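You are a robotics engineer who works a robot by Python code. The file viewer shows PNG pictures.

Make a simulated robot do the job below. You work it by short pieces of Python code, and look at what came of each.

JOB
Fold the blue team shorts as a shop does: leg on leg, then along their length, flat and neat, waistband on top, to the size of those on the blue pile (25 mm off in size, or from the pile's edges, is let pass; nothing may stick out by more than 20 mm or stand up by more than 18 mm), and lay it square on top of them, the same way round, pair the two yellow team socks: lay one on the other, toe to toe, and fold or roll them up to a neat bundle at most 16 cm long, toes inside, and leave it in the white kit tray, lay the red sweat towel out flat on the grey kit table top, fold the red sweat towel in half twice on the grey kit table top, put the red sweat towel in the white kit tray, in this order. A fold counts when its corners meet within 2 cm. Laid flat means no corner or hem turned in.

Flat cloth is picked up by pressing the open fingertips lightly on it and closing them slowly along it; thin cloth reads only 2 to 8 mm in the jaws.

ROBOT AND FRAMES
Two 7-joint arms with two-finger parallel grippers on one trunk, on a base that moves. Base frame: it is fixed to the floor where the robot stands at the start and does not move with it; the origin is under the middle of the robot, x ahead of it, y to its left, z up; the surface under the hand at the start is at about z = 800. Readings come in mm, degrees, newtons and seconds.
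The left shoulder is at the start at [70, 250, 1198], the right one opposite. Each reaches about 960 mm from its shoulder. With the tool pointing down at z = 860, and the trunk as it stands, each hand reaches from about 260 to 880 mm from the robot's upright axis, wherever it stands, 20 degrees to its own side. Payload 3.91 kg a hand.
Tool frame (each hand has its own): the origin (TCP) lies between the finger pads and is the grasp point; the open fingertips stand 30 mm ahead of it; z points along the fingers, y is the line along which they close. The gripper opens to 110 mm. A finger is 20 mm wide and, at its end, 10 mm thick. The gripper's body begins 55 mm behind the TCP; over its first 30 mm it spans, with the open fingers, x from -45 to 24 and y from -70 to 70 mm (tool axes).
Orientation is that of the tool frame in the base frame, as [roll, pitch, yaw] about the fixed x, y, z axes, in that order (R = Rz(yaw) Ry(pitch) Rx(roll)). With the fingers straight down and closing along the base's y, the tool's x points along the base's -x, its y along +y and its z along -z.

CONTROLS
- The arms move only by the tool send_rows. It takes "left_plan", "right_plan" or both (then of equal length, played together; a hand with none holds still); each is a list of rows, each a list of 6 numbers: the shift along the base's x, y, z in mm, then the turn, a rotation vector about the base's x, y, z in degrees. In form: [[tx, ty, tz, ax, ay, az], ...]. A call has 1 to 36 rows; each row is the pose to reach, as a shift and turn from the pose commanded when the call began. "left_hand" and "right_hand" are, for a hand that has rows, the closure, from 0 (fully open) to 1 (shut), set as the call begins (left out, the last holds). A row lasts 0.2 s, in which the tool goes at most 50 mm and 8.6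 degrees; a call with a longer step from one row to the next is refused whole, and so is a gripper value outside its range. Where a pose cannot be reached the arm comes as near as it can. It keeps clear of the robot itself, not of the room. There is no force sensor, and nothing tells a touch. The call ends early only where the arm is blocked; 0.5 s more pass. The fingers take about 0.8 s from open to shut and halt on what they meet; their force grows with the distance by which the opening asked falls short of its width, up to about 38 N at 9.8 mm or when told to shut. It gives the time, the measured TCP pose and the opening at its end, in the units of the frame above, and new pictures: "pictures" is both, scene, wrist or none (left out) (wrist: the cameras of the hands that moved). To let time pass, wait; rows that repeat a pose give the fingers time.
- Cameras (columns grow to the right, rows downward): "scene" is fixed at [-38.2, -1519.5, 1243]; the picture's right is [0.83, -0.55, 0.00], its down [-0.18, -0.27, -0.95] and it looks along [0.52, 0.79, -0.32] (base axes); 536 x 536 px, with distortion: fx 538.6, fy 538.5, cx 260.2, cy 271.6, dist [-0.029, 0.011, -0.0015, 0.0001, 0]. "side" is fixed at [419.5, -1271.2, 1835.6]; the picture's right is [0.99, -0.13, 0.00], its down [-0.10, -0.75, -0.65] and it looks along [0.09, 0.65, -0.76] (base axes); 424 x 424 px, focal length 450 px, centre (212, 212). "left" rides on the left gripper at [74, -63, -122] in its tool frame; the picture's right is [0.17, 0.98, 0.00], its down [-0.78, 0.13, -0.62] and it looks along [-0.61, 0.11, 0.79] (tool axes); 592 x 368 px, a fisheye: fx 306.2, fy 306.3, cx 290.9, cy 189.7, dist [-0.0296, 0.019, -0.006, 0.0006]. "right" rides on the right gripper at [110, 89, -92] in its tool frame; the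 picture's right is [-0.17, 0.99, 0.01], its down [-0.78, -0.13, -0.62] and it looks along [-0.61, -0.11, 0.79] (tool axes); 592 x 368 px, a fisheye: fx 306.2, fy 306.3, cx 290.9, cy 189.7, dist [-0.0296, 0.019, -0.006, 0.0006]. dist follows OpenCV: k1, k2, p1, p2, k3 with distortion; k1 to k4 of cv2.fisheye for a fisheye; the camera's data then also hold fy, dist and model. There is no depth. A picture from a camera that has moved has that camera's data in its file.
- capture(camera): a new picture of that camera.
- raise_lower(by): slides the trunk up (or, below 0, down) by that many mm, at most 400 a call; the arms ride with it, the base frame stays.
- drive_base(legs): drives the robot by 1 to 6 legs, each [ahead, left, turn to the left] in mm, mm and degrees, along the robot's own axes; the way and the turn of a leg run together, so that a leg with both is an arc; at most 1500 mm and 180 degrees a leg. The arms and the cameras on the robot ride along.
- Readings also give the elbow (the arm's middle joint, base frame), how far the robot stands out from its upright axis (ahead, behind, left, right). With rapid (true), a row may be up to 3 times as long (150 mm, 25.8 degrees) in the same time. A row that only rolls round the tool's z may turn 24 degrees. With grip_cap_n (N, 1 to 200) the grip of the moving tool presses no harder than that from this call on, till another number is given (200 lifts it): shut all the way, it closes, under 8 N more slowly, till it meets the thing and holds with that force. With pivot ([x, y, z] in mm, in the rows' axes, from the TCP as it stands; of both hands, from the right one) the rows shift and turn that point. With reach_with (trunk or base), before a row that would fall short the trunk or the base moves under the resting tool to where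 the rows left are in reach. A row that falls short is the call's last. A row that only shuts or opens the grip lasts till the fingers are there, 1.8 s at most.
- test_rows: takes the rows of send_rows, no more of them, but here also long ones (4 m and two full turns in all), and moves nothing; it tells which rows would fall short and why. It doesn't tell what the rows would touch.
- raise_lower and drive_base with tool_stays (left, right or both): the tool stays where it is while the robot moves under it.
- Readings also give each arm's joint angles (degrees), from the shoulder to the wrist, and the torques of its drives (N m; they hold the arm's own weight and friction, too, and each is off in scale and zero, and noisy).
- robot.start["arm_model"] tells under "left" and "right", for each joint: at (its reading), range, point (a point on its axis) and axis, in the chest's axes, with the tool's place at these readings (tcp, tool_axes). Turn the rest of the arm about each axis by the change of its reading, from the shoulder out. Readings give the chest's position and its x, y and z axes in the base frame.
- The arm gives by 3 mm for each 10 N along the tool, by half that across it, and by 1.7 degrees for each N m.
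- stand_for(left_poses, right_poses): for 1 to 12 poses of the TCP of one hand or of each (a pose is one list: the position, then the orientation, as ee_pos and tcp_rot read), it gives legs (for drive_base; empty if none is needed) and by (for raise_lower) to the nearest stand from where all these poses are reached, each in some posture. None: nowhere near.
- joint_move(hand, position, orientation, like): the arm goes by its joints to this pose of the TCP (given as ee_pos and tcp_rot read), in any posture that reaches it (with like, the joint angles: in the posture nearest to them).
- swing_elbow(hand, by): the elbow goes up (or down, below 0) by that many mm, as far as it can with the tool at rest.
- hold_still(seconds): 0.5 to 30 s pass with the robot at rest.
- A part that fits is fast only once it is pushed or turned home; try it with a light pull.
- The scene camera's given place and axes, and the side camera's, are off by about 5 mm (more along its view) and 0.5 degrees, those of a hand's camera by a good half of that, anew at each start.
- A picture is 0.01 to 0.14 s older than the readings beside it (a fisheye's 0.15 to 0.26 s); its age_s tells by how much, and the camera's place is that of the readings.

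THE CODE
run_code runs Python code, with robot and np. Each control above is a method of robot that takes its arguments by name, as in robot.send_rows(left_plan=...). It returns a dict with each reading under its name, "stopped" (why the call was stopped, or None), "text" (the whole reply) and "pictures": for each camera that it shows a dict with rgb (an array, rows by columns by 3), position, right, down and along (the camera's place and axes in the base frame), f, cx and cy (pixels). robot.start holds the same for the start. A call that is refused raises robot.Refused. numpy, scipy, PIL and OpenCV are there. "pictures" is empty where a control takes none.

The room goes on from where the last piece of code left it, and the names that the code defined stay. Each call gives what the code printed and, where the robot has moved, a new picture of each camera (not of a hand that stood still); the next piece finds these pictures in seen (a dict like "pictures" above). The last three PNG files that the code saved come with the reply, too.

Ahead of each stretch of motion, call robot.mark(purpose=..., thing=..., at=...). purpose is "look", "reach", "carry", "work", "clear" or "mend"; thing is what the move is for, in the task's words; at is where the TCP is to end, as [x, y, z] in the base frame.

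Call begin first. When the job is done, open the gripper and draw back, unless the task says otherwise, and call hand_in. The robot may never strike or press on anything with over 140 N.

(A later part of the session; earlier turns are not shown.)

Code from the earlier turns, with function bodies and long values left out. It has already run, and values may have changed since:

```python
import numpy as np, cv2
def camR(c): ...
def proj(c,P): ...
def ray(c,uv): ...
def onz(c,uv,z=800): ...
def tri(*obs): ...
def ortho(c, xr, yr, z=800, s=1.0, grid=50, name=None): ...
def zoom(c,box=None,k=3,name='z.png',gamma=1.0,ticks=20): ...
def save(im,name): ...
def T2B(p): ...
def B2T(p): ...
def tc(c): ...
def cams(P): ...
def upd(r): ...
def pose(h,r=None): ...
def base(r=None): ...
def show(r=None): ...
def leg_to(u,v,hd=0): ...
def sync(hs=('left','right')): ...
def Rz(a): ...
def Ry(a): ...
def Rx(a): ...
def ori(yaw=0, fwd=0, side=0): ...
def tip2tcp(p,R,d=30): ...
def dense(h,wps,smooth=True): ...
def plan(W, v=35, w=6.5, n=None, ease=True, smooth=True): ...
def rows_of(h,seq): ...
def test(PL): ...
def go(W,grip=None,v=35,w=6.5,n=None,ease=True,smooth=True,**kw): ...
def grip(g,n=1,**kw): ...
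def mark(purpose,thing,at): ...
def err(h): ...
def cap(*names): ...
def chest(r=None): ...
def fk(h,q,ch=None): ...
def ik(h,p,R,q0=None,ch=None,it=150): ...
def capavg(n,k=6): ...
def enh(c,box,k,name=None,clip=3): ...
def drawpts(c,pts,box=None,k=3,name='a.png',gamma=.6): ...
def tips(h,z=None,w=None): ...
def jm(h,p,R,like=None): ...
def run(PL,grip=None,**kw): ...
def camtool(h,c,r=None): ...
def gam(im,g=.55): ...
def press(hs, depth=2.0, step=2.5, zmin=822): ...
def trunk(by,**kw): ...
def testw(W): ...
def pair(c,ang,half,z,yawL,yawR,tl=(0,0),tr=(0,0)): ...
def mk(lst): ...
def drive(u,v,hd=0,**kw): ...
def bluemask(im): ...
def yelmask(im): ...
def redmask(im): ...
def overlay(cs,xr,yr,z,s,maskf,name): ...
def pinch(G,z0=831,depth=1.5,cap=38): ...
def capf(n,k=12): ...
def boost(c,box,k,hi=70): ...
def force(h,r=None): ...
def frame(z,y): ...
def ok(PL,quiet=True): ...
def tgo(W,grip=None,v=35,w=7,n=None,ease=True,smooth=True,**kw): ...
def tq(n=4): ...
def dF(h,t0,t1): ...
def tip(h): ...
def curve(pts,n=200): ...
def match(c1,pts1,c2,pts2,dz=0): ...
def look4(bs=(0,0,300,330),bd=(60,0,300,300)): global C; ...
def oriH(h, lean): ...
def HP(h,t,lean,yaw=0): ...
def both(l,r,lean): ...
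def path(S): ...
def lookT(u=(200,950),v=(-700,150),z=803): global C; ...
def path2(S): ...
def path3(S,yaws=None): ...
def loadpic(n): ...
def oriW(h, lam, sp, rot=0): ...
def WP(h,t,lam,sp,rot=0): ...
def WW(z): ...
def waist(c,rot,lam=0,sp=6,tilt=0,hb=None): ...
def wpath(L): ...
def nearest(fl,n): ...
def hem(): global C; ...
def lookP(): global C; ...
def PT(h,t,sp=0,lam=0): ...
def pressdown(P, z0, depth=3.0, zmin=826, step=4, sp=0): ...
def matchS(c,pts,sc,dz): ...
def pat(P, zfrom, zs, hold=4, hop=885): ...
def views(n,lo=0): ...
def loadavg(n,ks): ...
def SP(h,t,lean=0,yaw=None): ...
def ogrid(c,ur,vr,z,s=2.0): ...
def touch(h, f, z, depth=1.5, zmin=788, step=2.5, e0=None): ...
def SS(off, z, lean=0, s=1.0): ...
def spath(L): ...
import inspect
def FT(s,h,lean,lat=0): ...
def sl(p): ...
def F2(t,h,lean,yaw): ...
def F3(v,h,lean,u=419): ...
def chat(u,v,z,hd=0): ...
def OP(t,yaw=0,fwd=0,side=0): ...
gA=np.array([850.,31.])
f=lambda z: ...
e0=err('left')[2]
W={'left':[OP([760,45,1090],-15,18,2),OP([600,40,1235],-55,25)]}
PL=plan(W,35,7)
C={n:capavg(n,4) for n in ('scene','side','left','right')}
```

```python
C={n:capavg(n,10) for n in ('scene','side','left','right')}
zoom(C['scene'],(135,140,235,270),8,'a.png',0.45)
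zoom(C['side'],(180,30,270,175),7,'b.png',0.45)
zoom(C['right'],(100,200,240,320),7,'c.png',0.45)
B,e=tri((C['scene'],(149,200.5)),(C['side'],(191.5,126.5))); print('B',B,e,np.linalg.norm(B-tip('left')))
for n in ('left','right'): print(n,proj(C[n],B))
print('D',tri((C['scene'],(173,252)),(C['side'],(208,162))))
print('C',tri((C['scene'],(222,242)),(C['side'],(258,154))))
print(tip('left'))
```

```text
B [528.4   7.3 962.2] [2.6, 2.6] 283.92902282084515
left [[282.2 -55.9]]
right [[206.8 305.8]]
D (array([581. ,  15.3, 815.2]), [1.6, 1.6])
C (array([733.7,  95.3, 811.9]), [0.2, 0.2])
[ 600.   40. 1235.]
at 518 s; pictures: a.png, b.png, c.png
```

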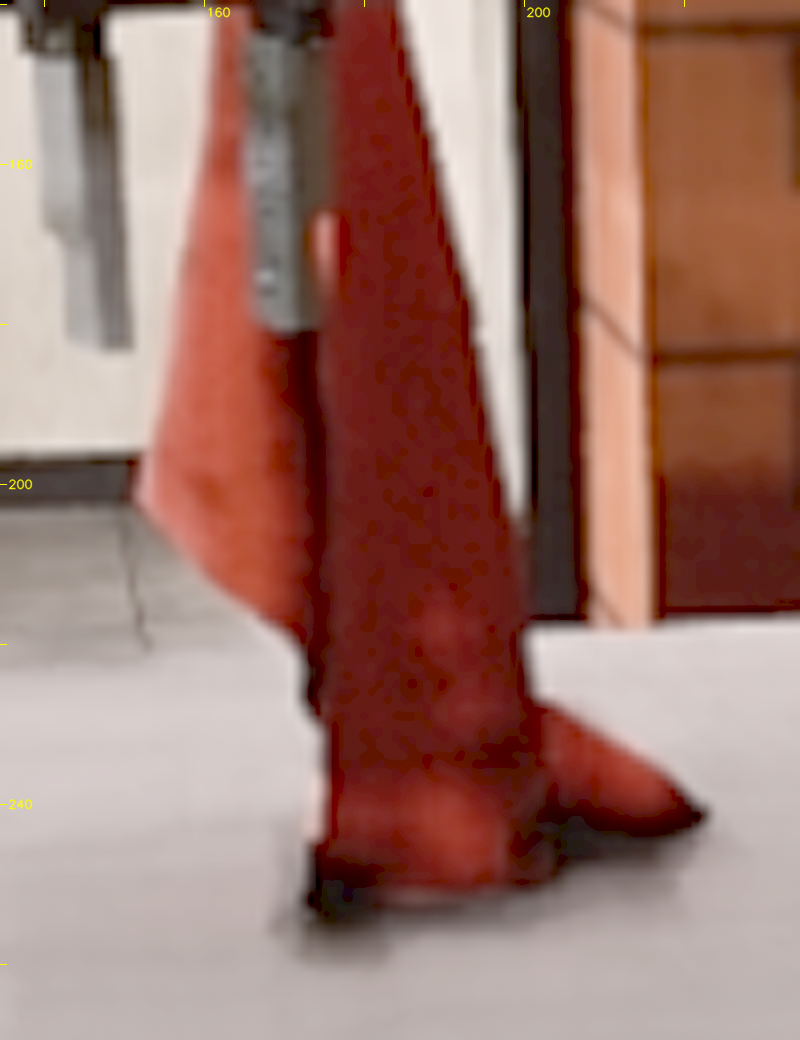

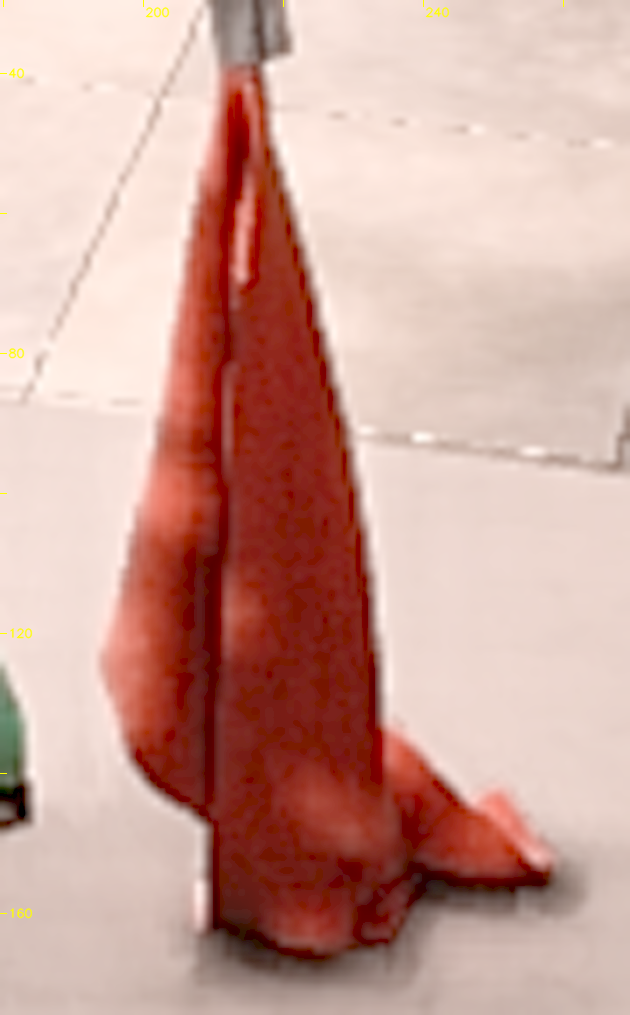

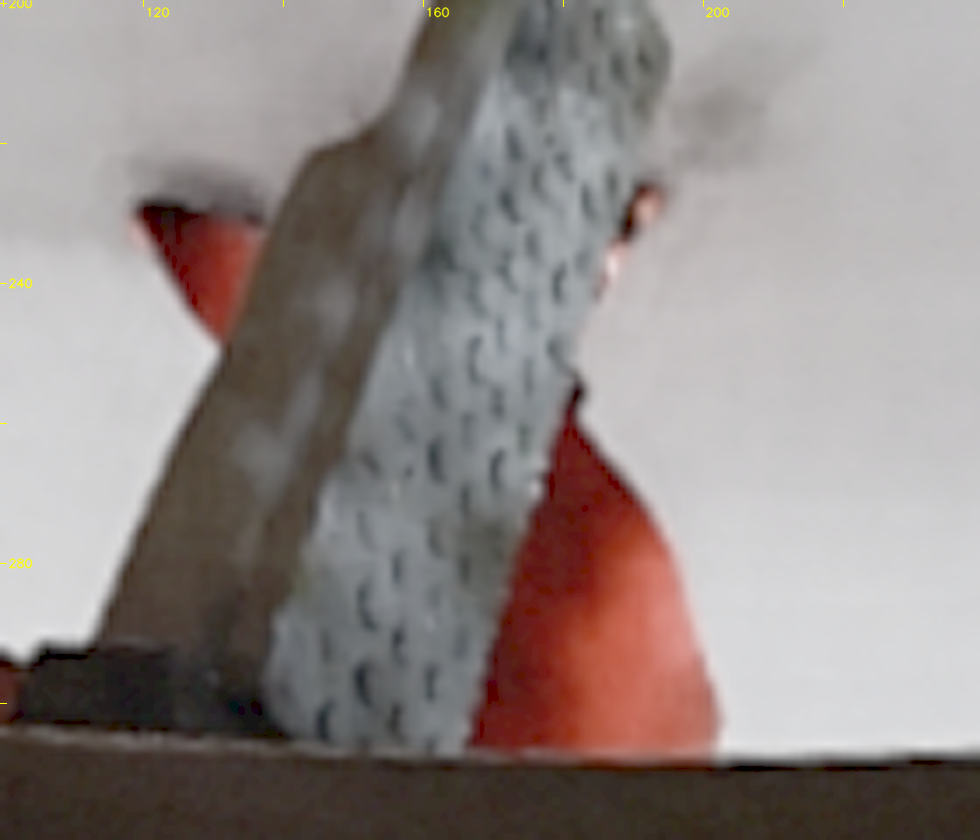

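```python
def AZ(t,az,el,roll=0):
    # fingers point along azimuth az, el below horizontal; camera on top when roll=0
    R=ori(az,90-el)
    # ori(az,fwd): camera behind/top
    R=R@Rz(roll); return (tip2tcp(np.array(t,float),R),R)
p,R=AZ([400,-70,985],35,30); print(R.round(2))
W={'left':[OP([600,40,1235],-55,12),OP([600,40,1235],-55,-2)],
   'right':[ (lambda R:(tip2tcp(np.array([480,-200,1020.]),R),R))(ori(80,28)), AZ([420,-85,985],42,32)]}
PL=plan(W,35,7); print(ok(PL),len(PL['left']))
q,e,a,pts=ik('right',*W['right'][-1]); print(q.round(),e,pts.round())
Rr=W['right'][-1][1]; pr=W['right'][-1][0]; print('cam',pr+Rr@np.array([110,89,-92.]))
```

```text
[[-0.4 -0.6  0.7]
 [-0.3  0.8  0.5]
 [-0.9  0.  -0.5]]
True 16
[ 23.  34. -73. 128.  -8. -56.  47.] 3.0212691549237007e-13 [[  69. -289. 1369.]
 [  69. -365. 1369.]
 [ 108. -431. 1277.]
 [ 207. -570. 1054.]
 [ 238. -454. 1058.]
 [ 281. -210. 1102.]
 [ 316. -179. 1072.]]
cam [ 240.2 -127.1  956.4]
at 518 s; pictures: scene, side
```

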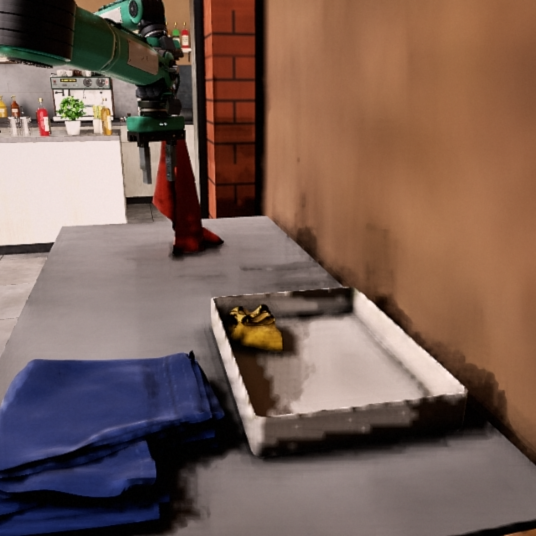

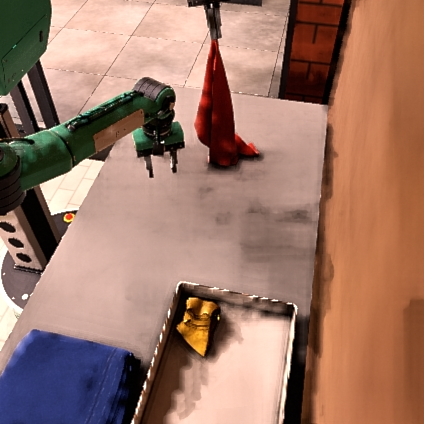

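```python
W={'left':[OP([600,40,1235],-55,12),OP([600,40,1235],-55,-2)],
   'right':[ OP([490,-215,1025],85,30), AZ([440,-105,992],50,27)]}
mark('reach','red sweat towel',list(W['right'][-1][0]))
tgo(W,v=35,w=7.5); show()
C={n:capavg(n,6) for n in ('scene','side','left','right')}
zoom(C['left'],(200,0,480,200),3.5,'a.png',0.5)
zoom(C['right'],(100,0,450,280),3,'b.png',0.5)
zoom(C['scene'],(100,50,260,270),4.5,'c.png',0.5)
```

```text
t 521.2 stopped None base [  -3.4 -114.9    0.1] chest z 1370.3
  left p [ 600.7   40.2 1266.8] z [-0.03, 0.02, -1.0] y [0.82, 0.58, -0.01] w 2.7 q [103.0, 35.0, -96.0, 95.0, 102.0, -93.0, 5.0] elb [397.0, 345.0, 1448.0]
  right p [ 422.3 -124.3 1006.6] z [0.57, 0.68, -0.46] y [-0.77, 0.64, -0.0] w 46.8 q [22.0, 39.0, -68.0, 126.0, 1.0, -40.0, 38.0] elb [194.0, -605.0, 1074.0]
at 522 s; pictures: scene, right, left, side, a.png, b.png, c.png
```

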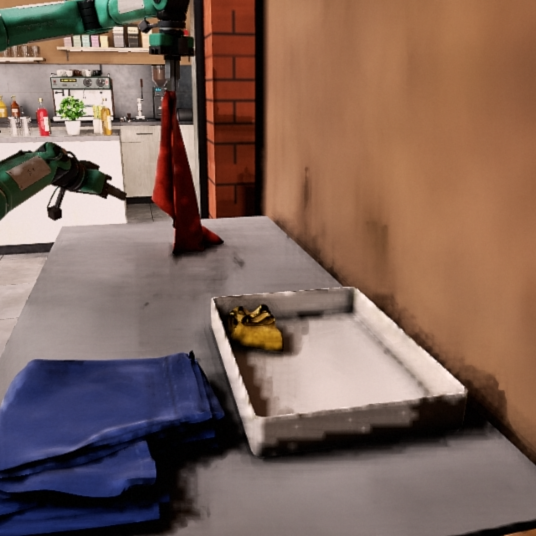

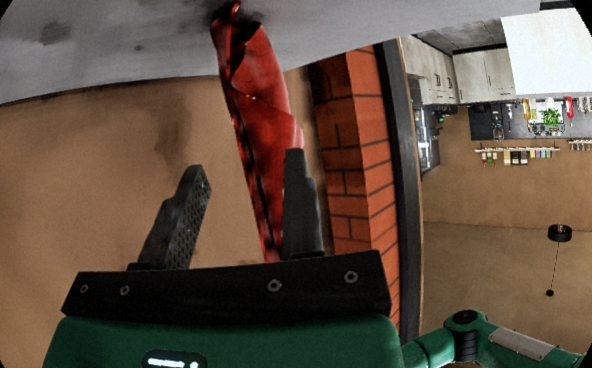

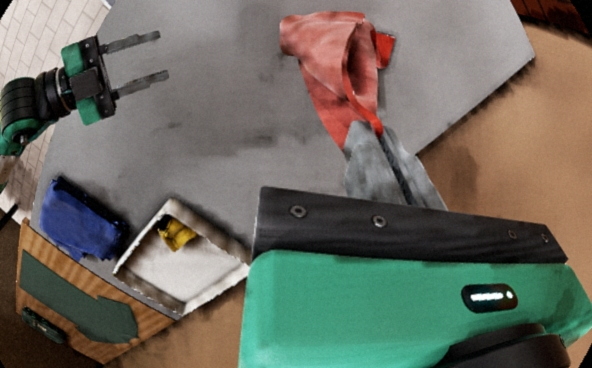

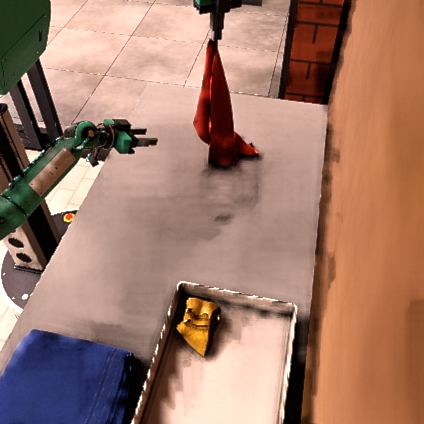

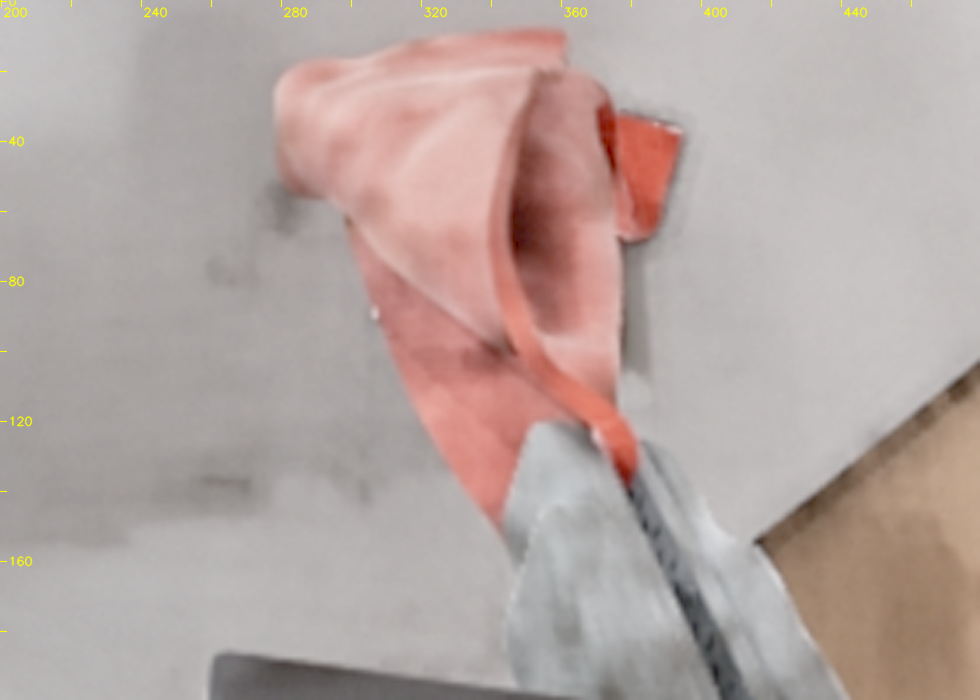

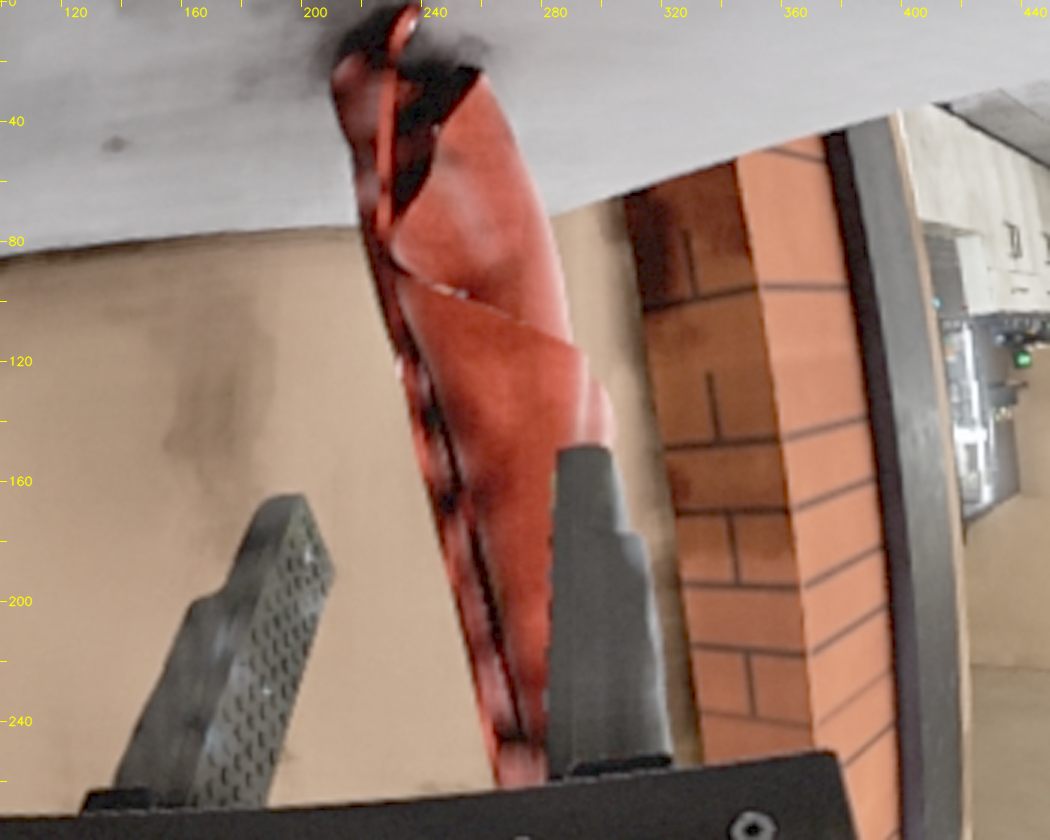

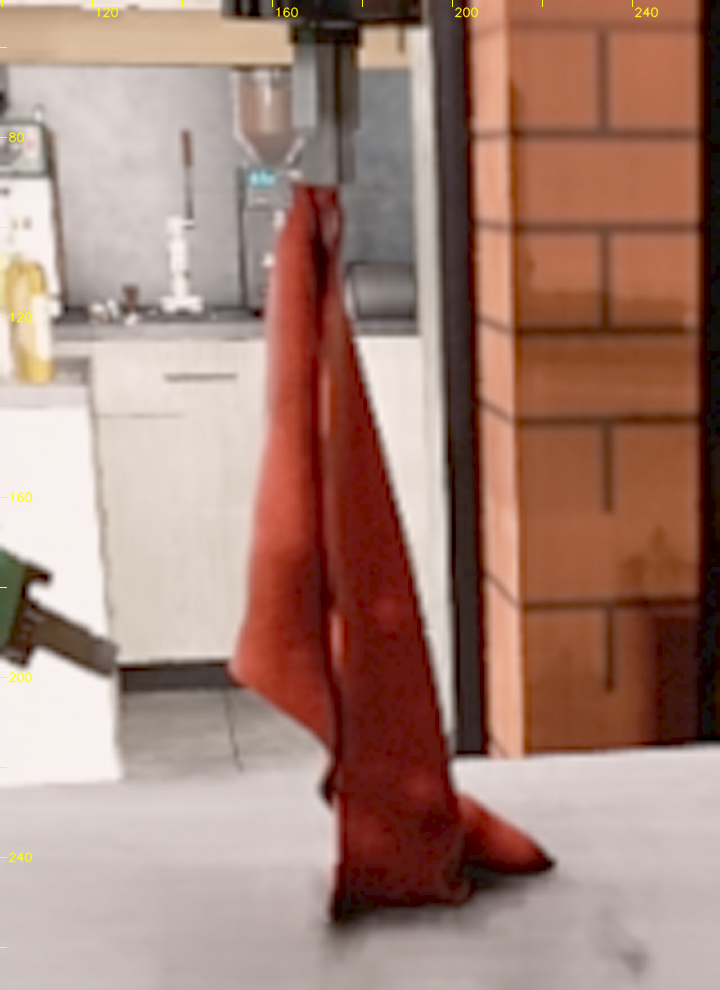

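```python
print('B',tri((C['left'],(361,9)),(C['right'],(302,132))))
print('D',tri((C['right'],(236,3)),(C['scene'],(173.5,254)),(C['side'],(209,165))))
print('C',tri((C['left'],(395,37)),(C['side'],(250,143))), tri((C['left'],(385,68)),(C['scene'],(222.5,241.5))))
W={'left':[OP([605,45,1362],-55,27)]}
mark('carry','red sweat towel',list(W['left'][-1][0]))
tgo(W,v=22,w=5); robot_r=upd(robot.hold_still(seconds=0.8)); show()
C={n:capavg(n,4) for n in ('scene','side','left','right')}
zoom(C['side'],(170,0,280,180),5.5,'a.png',0.5)
zoom(C['right'],(150,0,400,280),3.5,'b.png',0.5)
zoom(C['scene'],(110,30,250,270),4.2,'c.png',0.5)
```

```text
B (array([591.4, 121.5, 975.8]), [4.8, 4.8])
D (array([582. ,  20.1, 801.9]), [3.8, 5.4, 2.4])
C (array([700. , 163.8, 798.4]), [4.4, 4.4]) (array([737.1, 107.5, 810.1]), [0.1, 0.1])
t 524.5 stopped None base [  -3.4 -114.9    0.1] chest z 1370.7
  left p [ 596.9   57.2 1390.4] z [0.26, -0.38, -0.89] y [0.82, 0.57, -0.01] w 2.7 q [106.0, 48.0, -82.0, 102.0, 104.0, -79.0, 2.0] elb [337.0, 416.0, 1453.0]
  right p [ 422.7 -124.  1007. ] z [0.57, 0.68, -0.46] y [-0.77, 0.64, -0.0] w 46.8 q [22.0, 39.0, -68.0, 126.0, 1.0, -40.0, 38.0] elb [194.0, -605.0, 1075.0]
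at 525 s; pictures: scene, left, side, a.png, b.png, c.png
```

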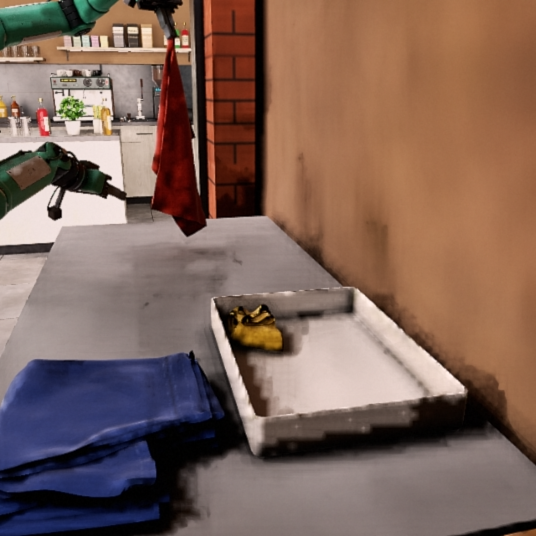

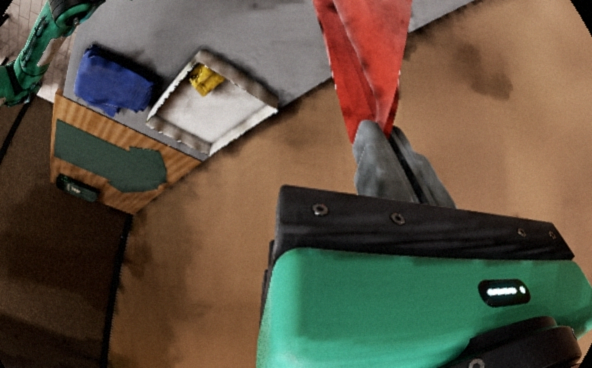

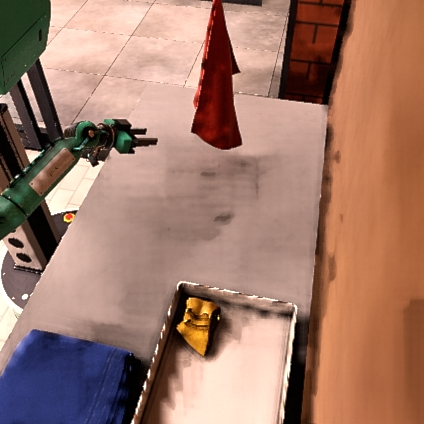

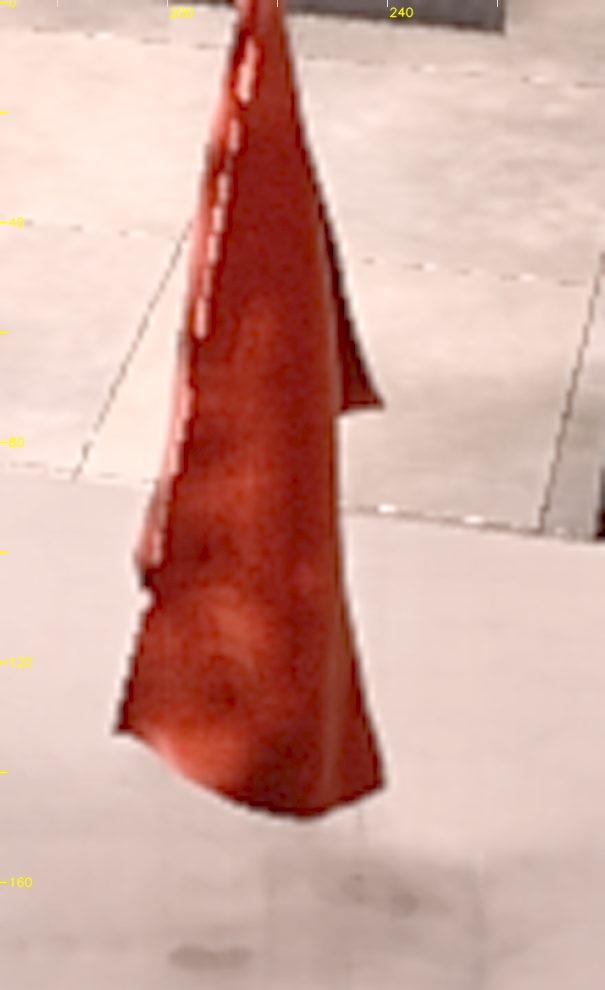

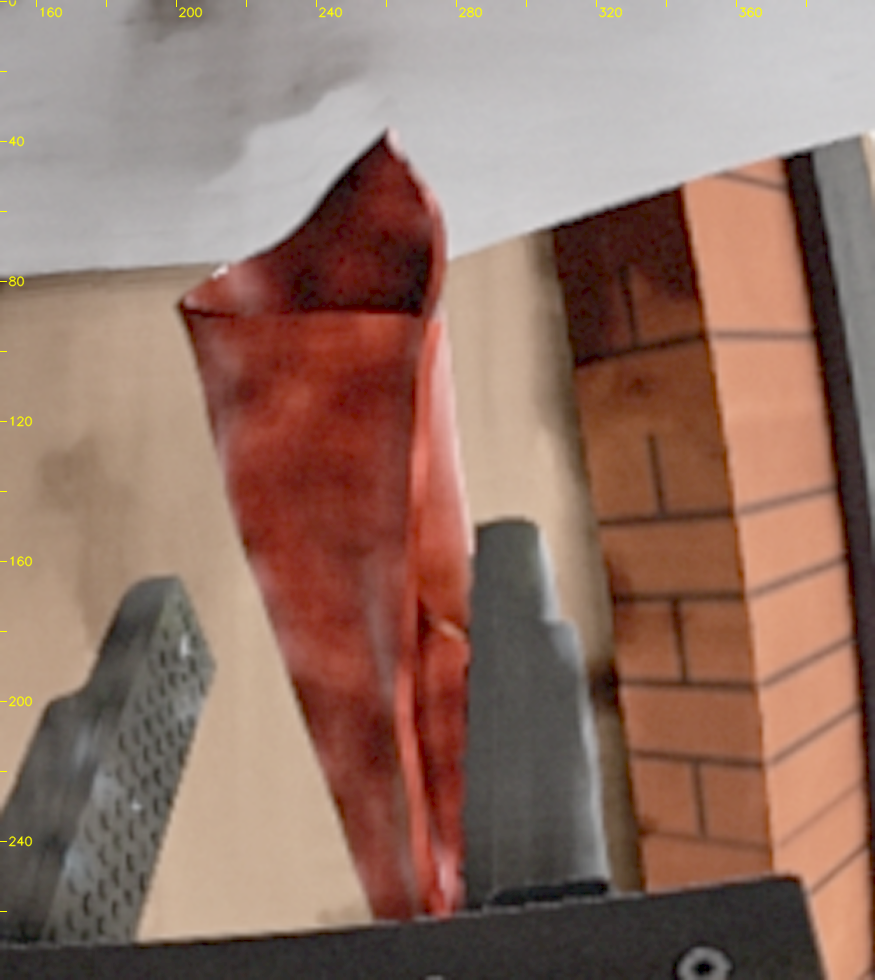

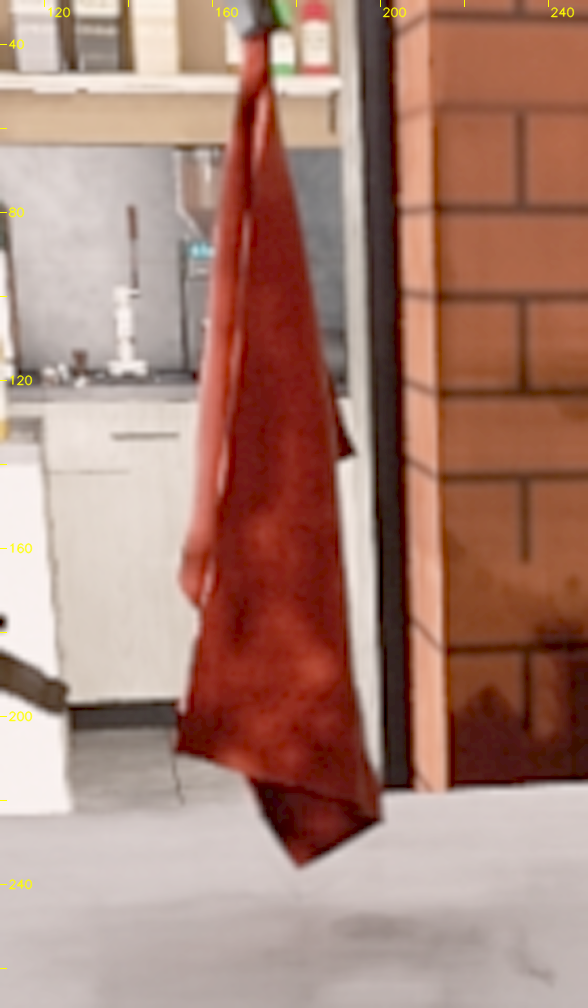

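```python
def redm(c):
    im=c['rgb'].astype(float); return (im[...,0]>1.7*im[...,1]+6)&(im[...,0]>1.7*im[...,2]+6)
prev=None
for i in range(8):
    c=cap('scene')['scene']; m=redm(c)[190:245,130:215]; m[:28,73:]=False; ys,xs=np.nonzero(m); print(i,xs.min()+130,xs.mean().round(2)+130,ys.max()+190)
C={n:capavg(n,6) for n in ('scene','side','left','right')}
zoom(C['side'],(170,60,270,170),8,'a.png',0.5)
zoom(C['right'],(170,20,340,200),5,'b.png',0.5)
zoom(C['scene'],(130,120,230,250),7,'c.png',0.5)
```

```text
0 149 180.21 235
1 149 180.18 235
2 148 180.18 235
3 148 180.19 235
4 149 180.21 235
5 149 180.18 235
6 149 180.15 235
7 148 180.18 235
at 528 s; pictures: a.png, b.png, c.png
```

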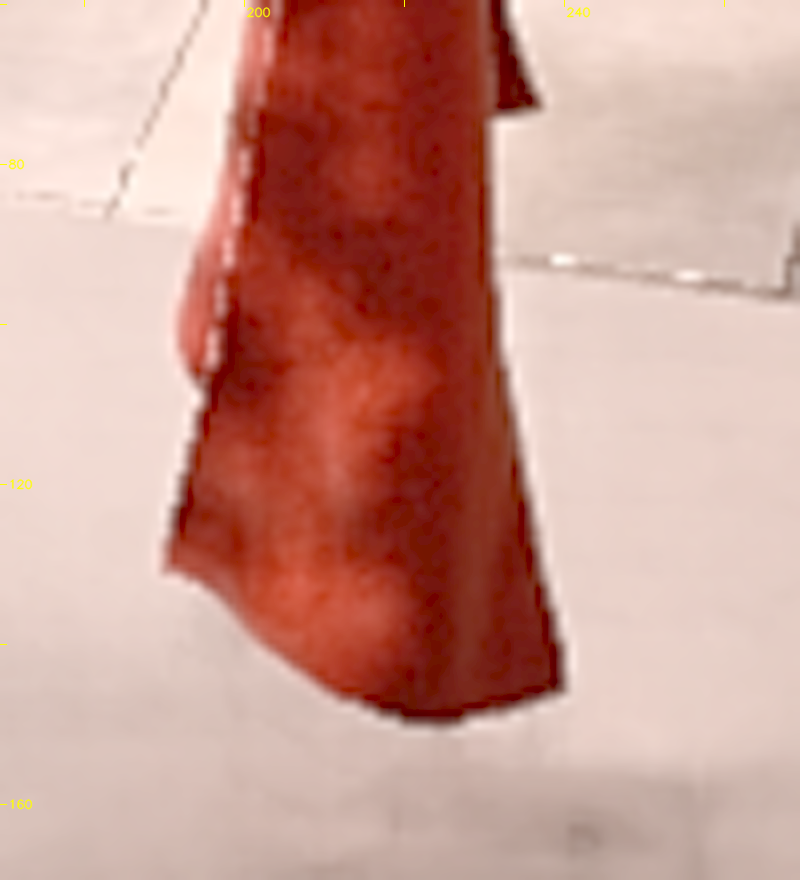

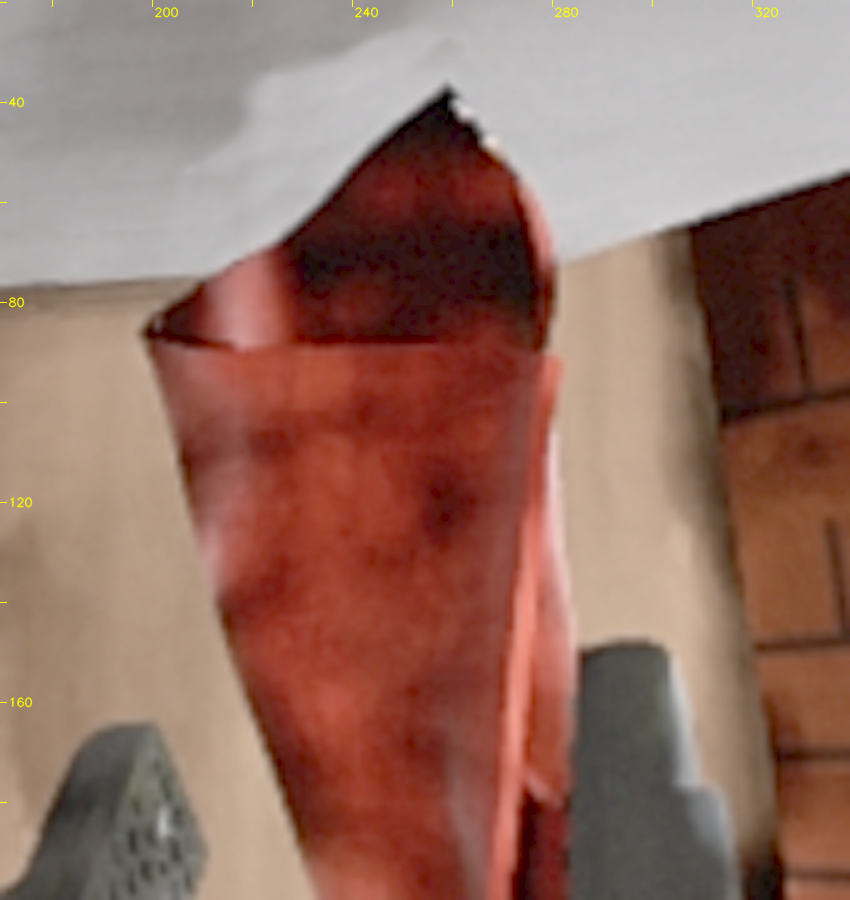

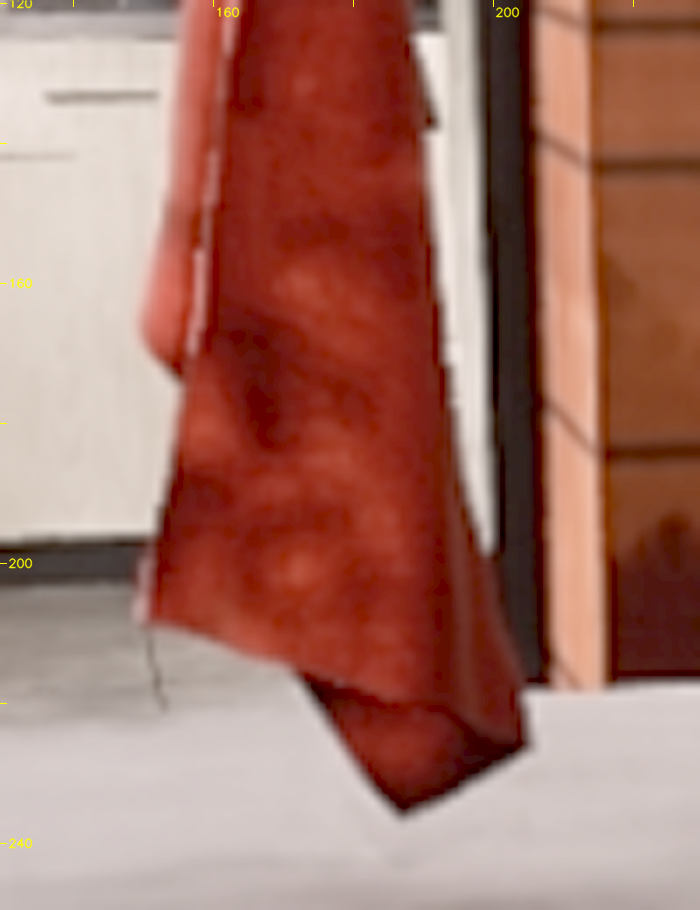

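```python
D,e=tri((C['right'],(280,89.5)),(C['scene'],(149,208.5)),(C['side'],(190,130.5))); print('D',D,e,np.linalg.norm(D-tip('left')))
print(tri((C['right'],(280,89.5)),(C['scene'],(149,208.5))),tri((C['right'],(280,89.5)),(C['side'],(190,130.5))))
print('B',tri((C['scene'],(192,138)),(C['side'],(237,73))),'C',tri((C['scene'],(187,236)),(C['right'],(259,36.5))))
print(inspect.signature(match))
cur_sc=[(149,208.5),(155,209.5),(163,212.5),(171,214.8),(180,217.5),(188,220),(193,221),(199,225),(205,226)]
cur_sd=[(190,130.5),(195,132.5),(200,137),(205,141.5),(212,146.5),(220,149.5),(228,149.3),(235,147.5),(240,145.7)]
def match2(c1,pts,c2,curve):
    cv=np.array(curve,float); s=np.r_[0,np.cumsum(np.linalg.norm(np.diff(cv,axis=0),axis=1))]; t=np.linspace(0,s[-1],150)
    cc=np.stack([np.interp(t,s,cv[:,0]),np.interp(t,s,cv[:,1])],1); out=[]
    for p in pts:
        res=[tri((c1,p),(c2,tuple(q))) for q in cc]; i=int(np.argmin([r[1][0] for r in res])); out.append(res[i][0]); print(p,cc[i].round(1),res[i][0],res[i][1])
    return np.array(out)
E1=match2(C['right'],[(280,89.5),(270,88.5),(260,88.5),(250,88.7),(235,89),(215,89)],C['side'],cur_sd)
E2=match2(C['right'],[(277,110),(275,130),(273,160)],C['scene'],[(149,208.5),(151,198),(154,187),(156.5,173),(158.5,158),(160,140)])
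```

```text
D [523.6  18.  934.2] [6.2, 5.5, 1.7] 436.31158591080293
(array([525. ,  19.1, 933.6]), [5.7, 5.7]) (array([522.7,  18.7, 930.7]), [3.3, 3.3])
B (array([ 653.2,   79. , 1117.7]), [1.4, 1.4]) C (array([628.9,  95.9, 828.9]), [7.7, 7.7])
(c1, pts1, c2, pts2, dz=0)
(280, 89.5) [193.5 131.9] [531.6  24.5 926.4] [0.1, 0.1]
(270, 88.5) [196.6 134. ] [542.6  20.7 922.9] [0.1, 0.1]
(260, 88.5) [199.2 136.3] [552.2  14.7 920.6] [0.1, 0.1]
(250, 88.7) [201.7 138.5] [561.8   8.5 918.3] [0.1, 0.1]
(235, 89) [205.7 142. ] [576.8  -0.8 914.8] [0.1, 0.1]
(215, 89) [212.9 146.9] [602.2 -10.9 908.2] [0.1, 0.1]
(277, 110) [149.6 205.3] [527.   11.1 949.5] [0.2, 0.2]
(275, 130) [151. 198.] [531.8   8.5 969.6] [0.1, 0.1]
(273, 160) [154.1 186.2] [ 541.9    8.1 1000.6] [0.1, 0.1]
at 528 s; pictures: none, as the robot has not moved
```

```python
D=np.array([524.,18.,930.])
az,el=17,14
p,R=AZ(D,az,el); dirD=R[:,2]; upD=-R[:,0]; print(dirD,upD)
pre=D-38*dirD+12*upD; fin=D+25*dirD+12*upD-6*R[:,1]
W={'right':[AZ([455,-45,965],32,20),AZ(pre,az,el)]}
PL=plan({'right':W['right']+[AZ(fin,az,el)]},30,7); print(ok(PL))
mark('reach','red sweat towel',list(AZ(fin,az,el)[0]))
tgo(W,grip={'right':56},v=28,w=7); show()
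C={n:capavg(n,4) for n in ('scene','side','right')}
zoom(C['side'],(140,80,260,180),8,'a.png',0.5)
drawpts(C['right'],[D],(130,20,370,240),4,'b.png',0.5)
zoom(C['scene'],(100,160,220,250),8,'c.png',0.5)
```

```text
[ 0.9  0.3 -0.2] [0.2 0.1 1. ]
True
t 530.2 stopped None base [  -3.4 -114.9    0.1] chest z 1370.6
  left p [ 596.7   57.7 1390.4] z [0.26, -0.38, -0.89] y [0.82, 0.57, -0.01] w 2.7 q [106.0, 48.0, -82.0, 102.0, 104.0, -79.0, 2.0] elb [338.0, 416.0, 1453.0]
  right p [463.3   1.2 959.6] z [0.93, 0.28, -0.25] y [-0.29, 0.96, -0.0] w 55.8 q [0.0, 1.0, -56.0, 100.0, -59.0, -45.0, 62.0] elb [79.0, -360.0, 971.0]
at 530 s; pictures: scene, right, side, a.png, b.png, c.png
```

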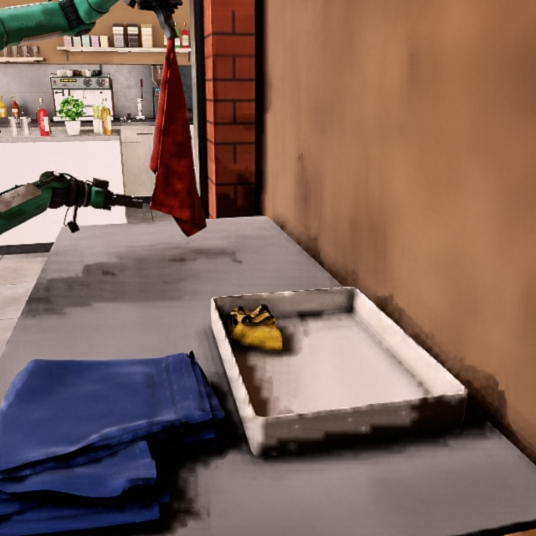

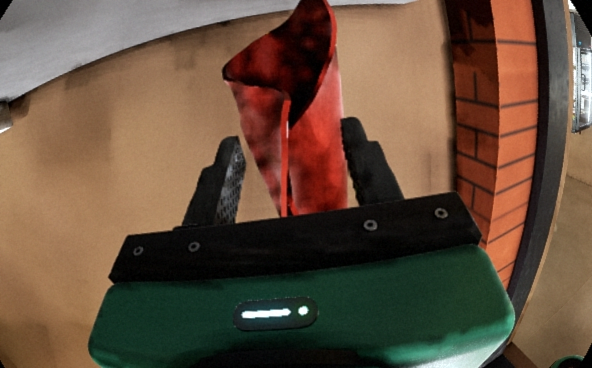

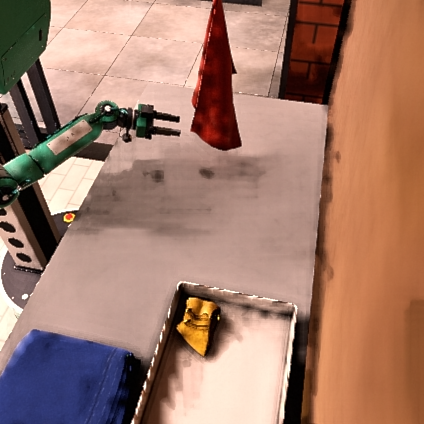

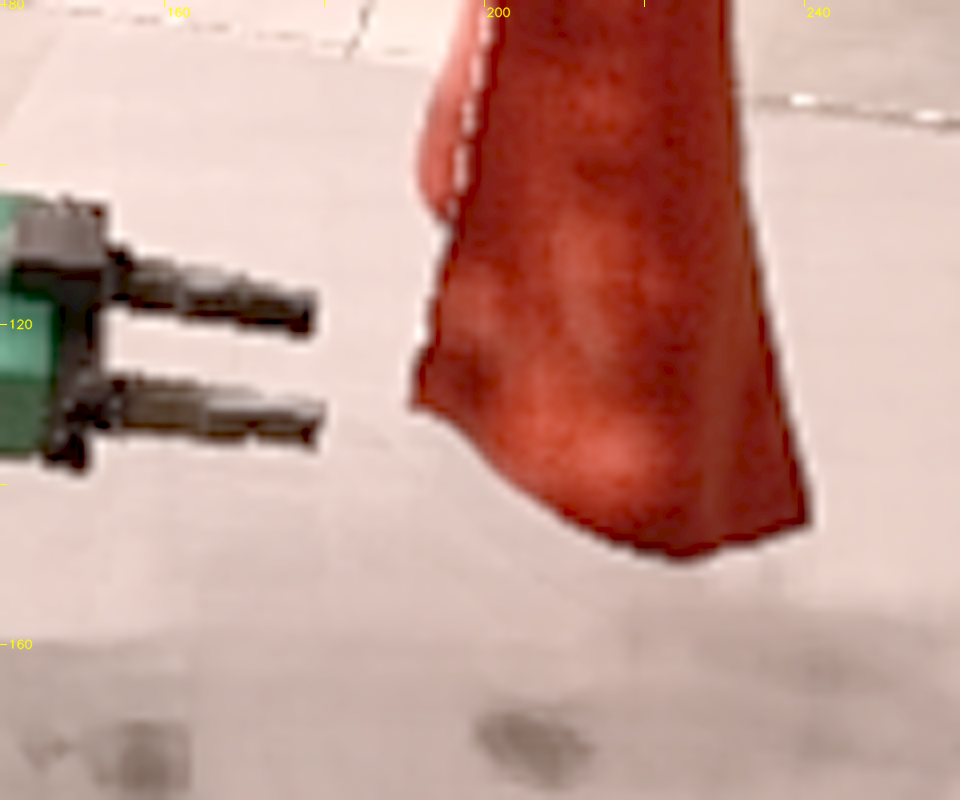

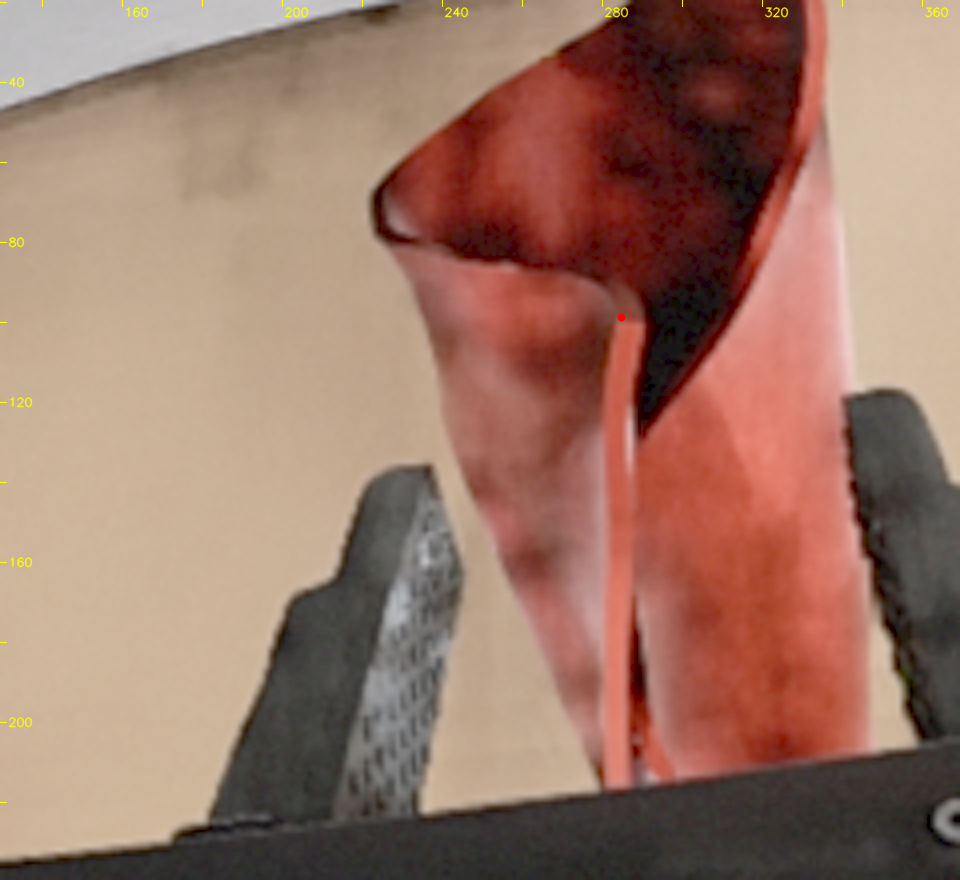

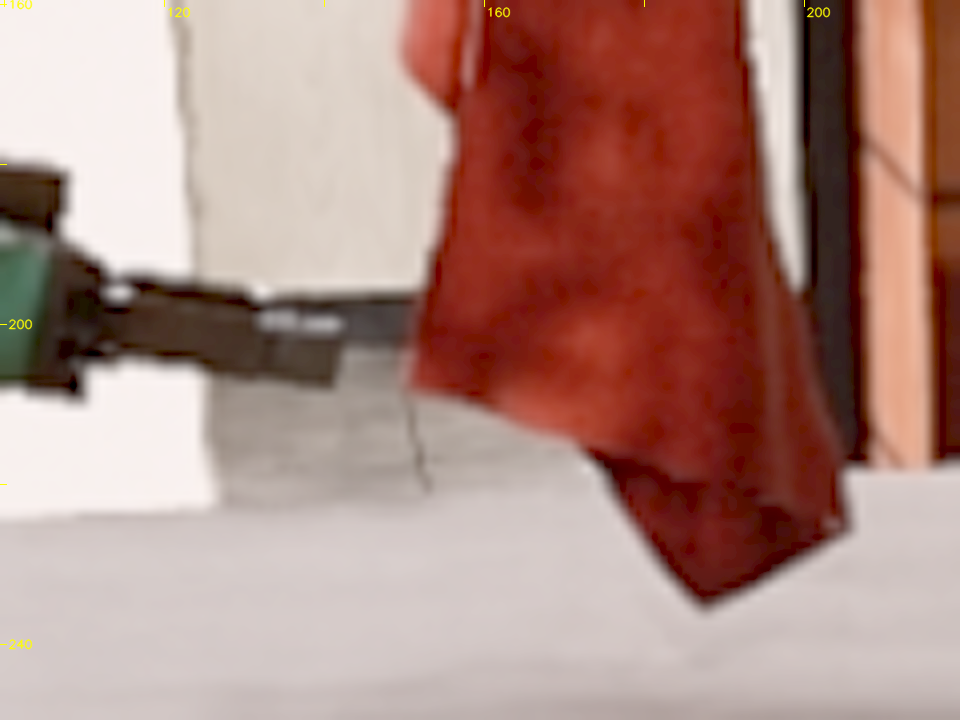

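```python
fin=D+26*dirD+11*upD-4*R[:,1]
mark('reach','red sweat towel',list(AZ(fin,az,el)[0]))
tgo({'right':[AZ(fin,az,el)]},v=22)
grip({'right':20},1,grip_cap_n=25); grip({'right':0},2); show()
C={n:capavg(n,4) for n in ('scene','side','right')}
zoom(C['side'],(140,80,260,180),8,'a.png',0.5)
zoom(C['right'],(130,20,370,240),4,'b.png',0.5)
zoom(C['scene'],(100,160,220,250),8,'c.png',0.5)
```

```text
t 539.7 stopped None base [  -3.4 -114.9    0.1] chest z 1370.0
  left p [ 596.8   58.3 1390.3] z [0.25, -0.38, -0.89] y [0.82, 0.57, -0.01] w 2.7 q [106.0, 48.0, -82.0, 102.0, 104.0, -79.0, 2.0] elb [338.0, 416.0, 1452.0]
  right p [523.3  15.4 943.4] z [0.93, 0.28, -0.25] y [-0.29, 0.96, -0.01] w 3.1 q [6.0, -2.0, -53.0, 90.0, -57.0, -41.0, 64.0] elb [125.0, -339.0, 975.0]
at 540 s; pictures: scene, right, side, a.png, b.png, c.png
```

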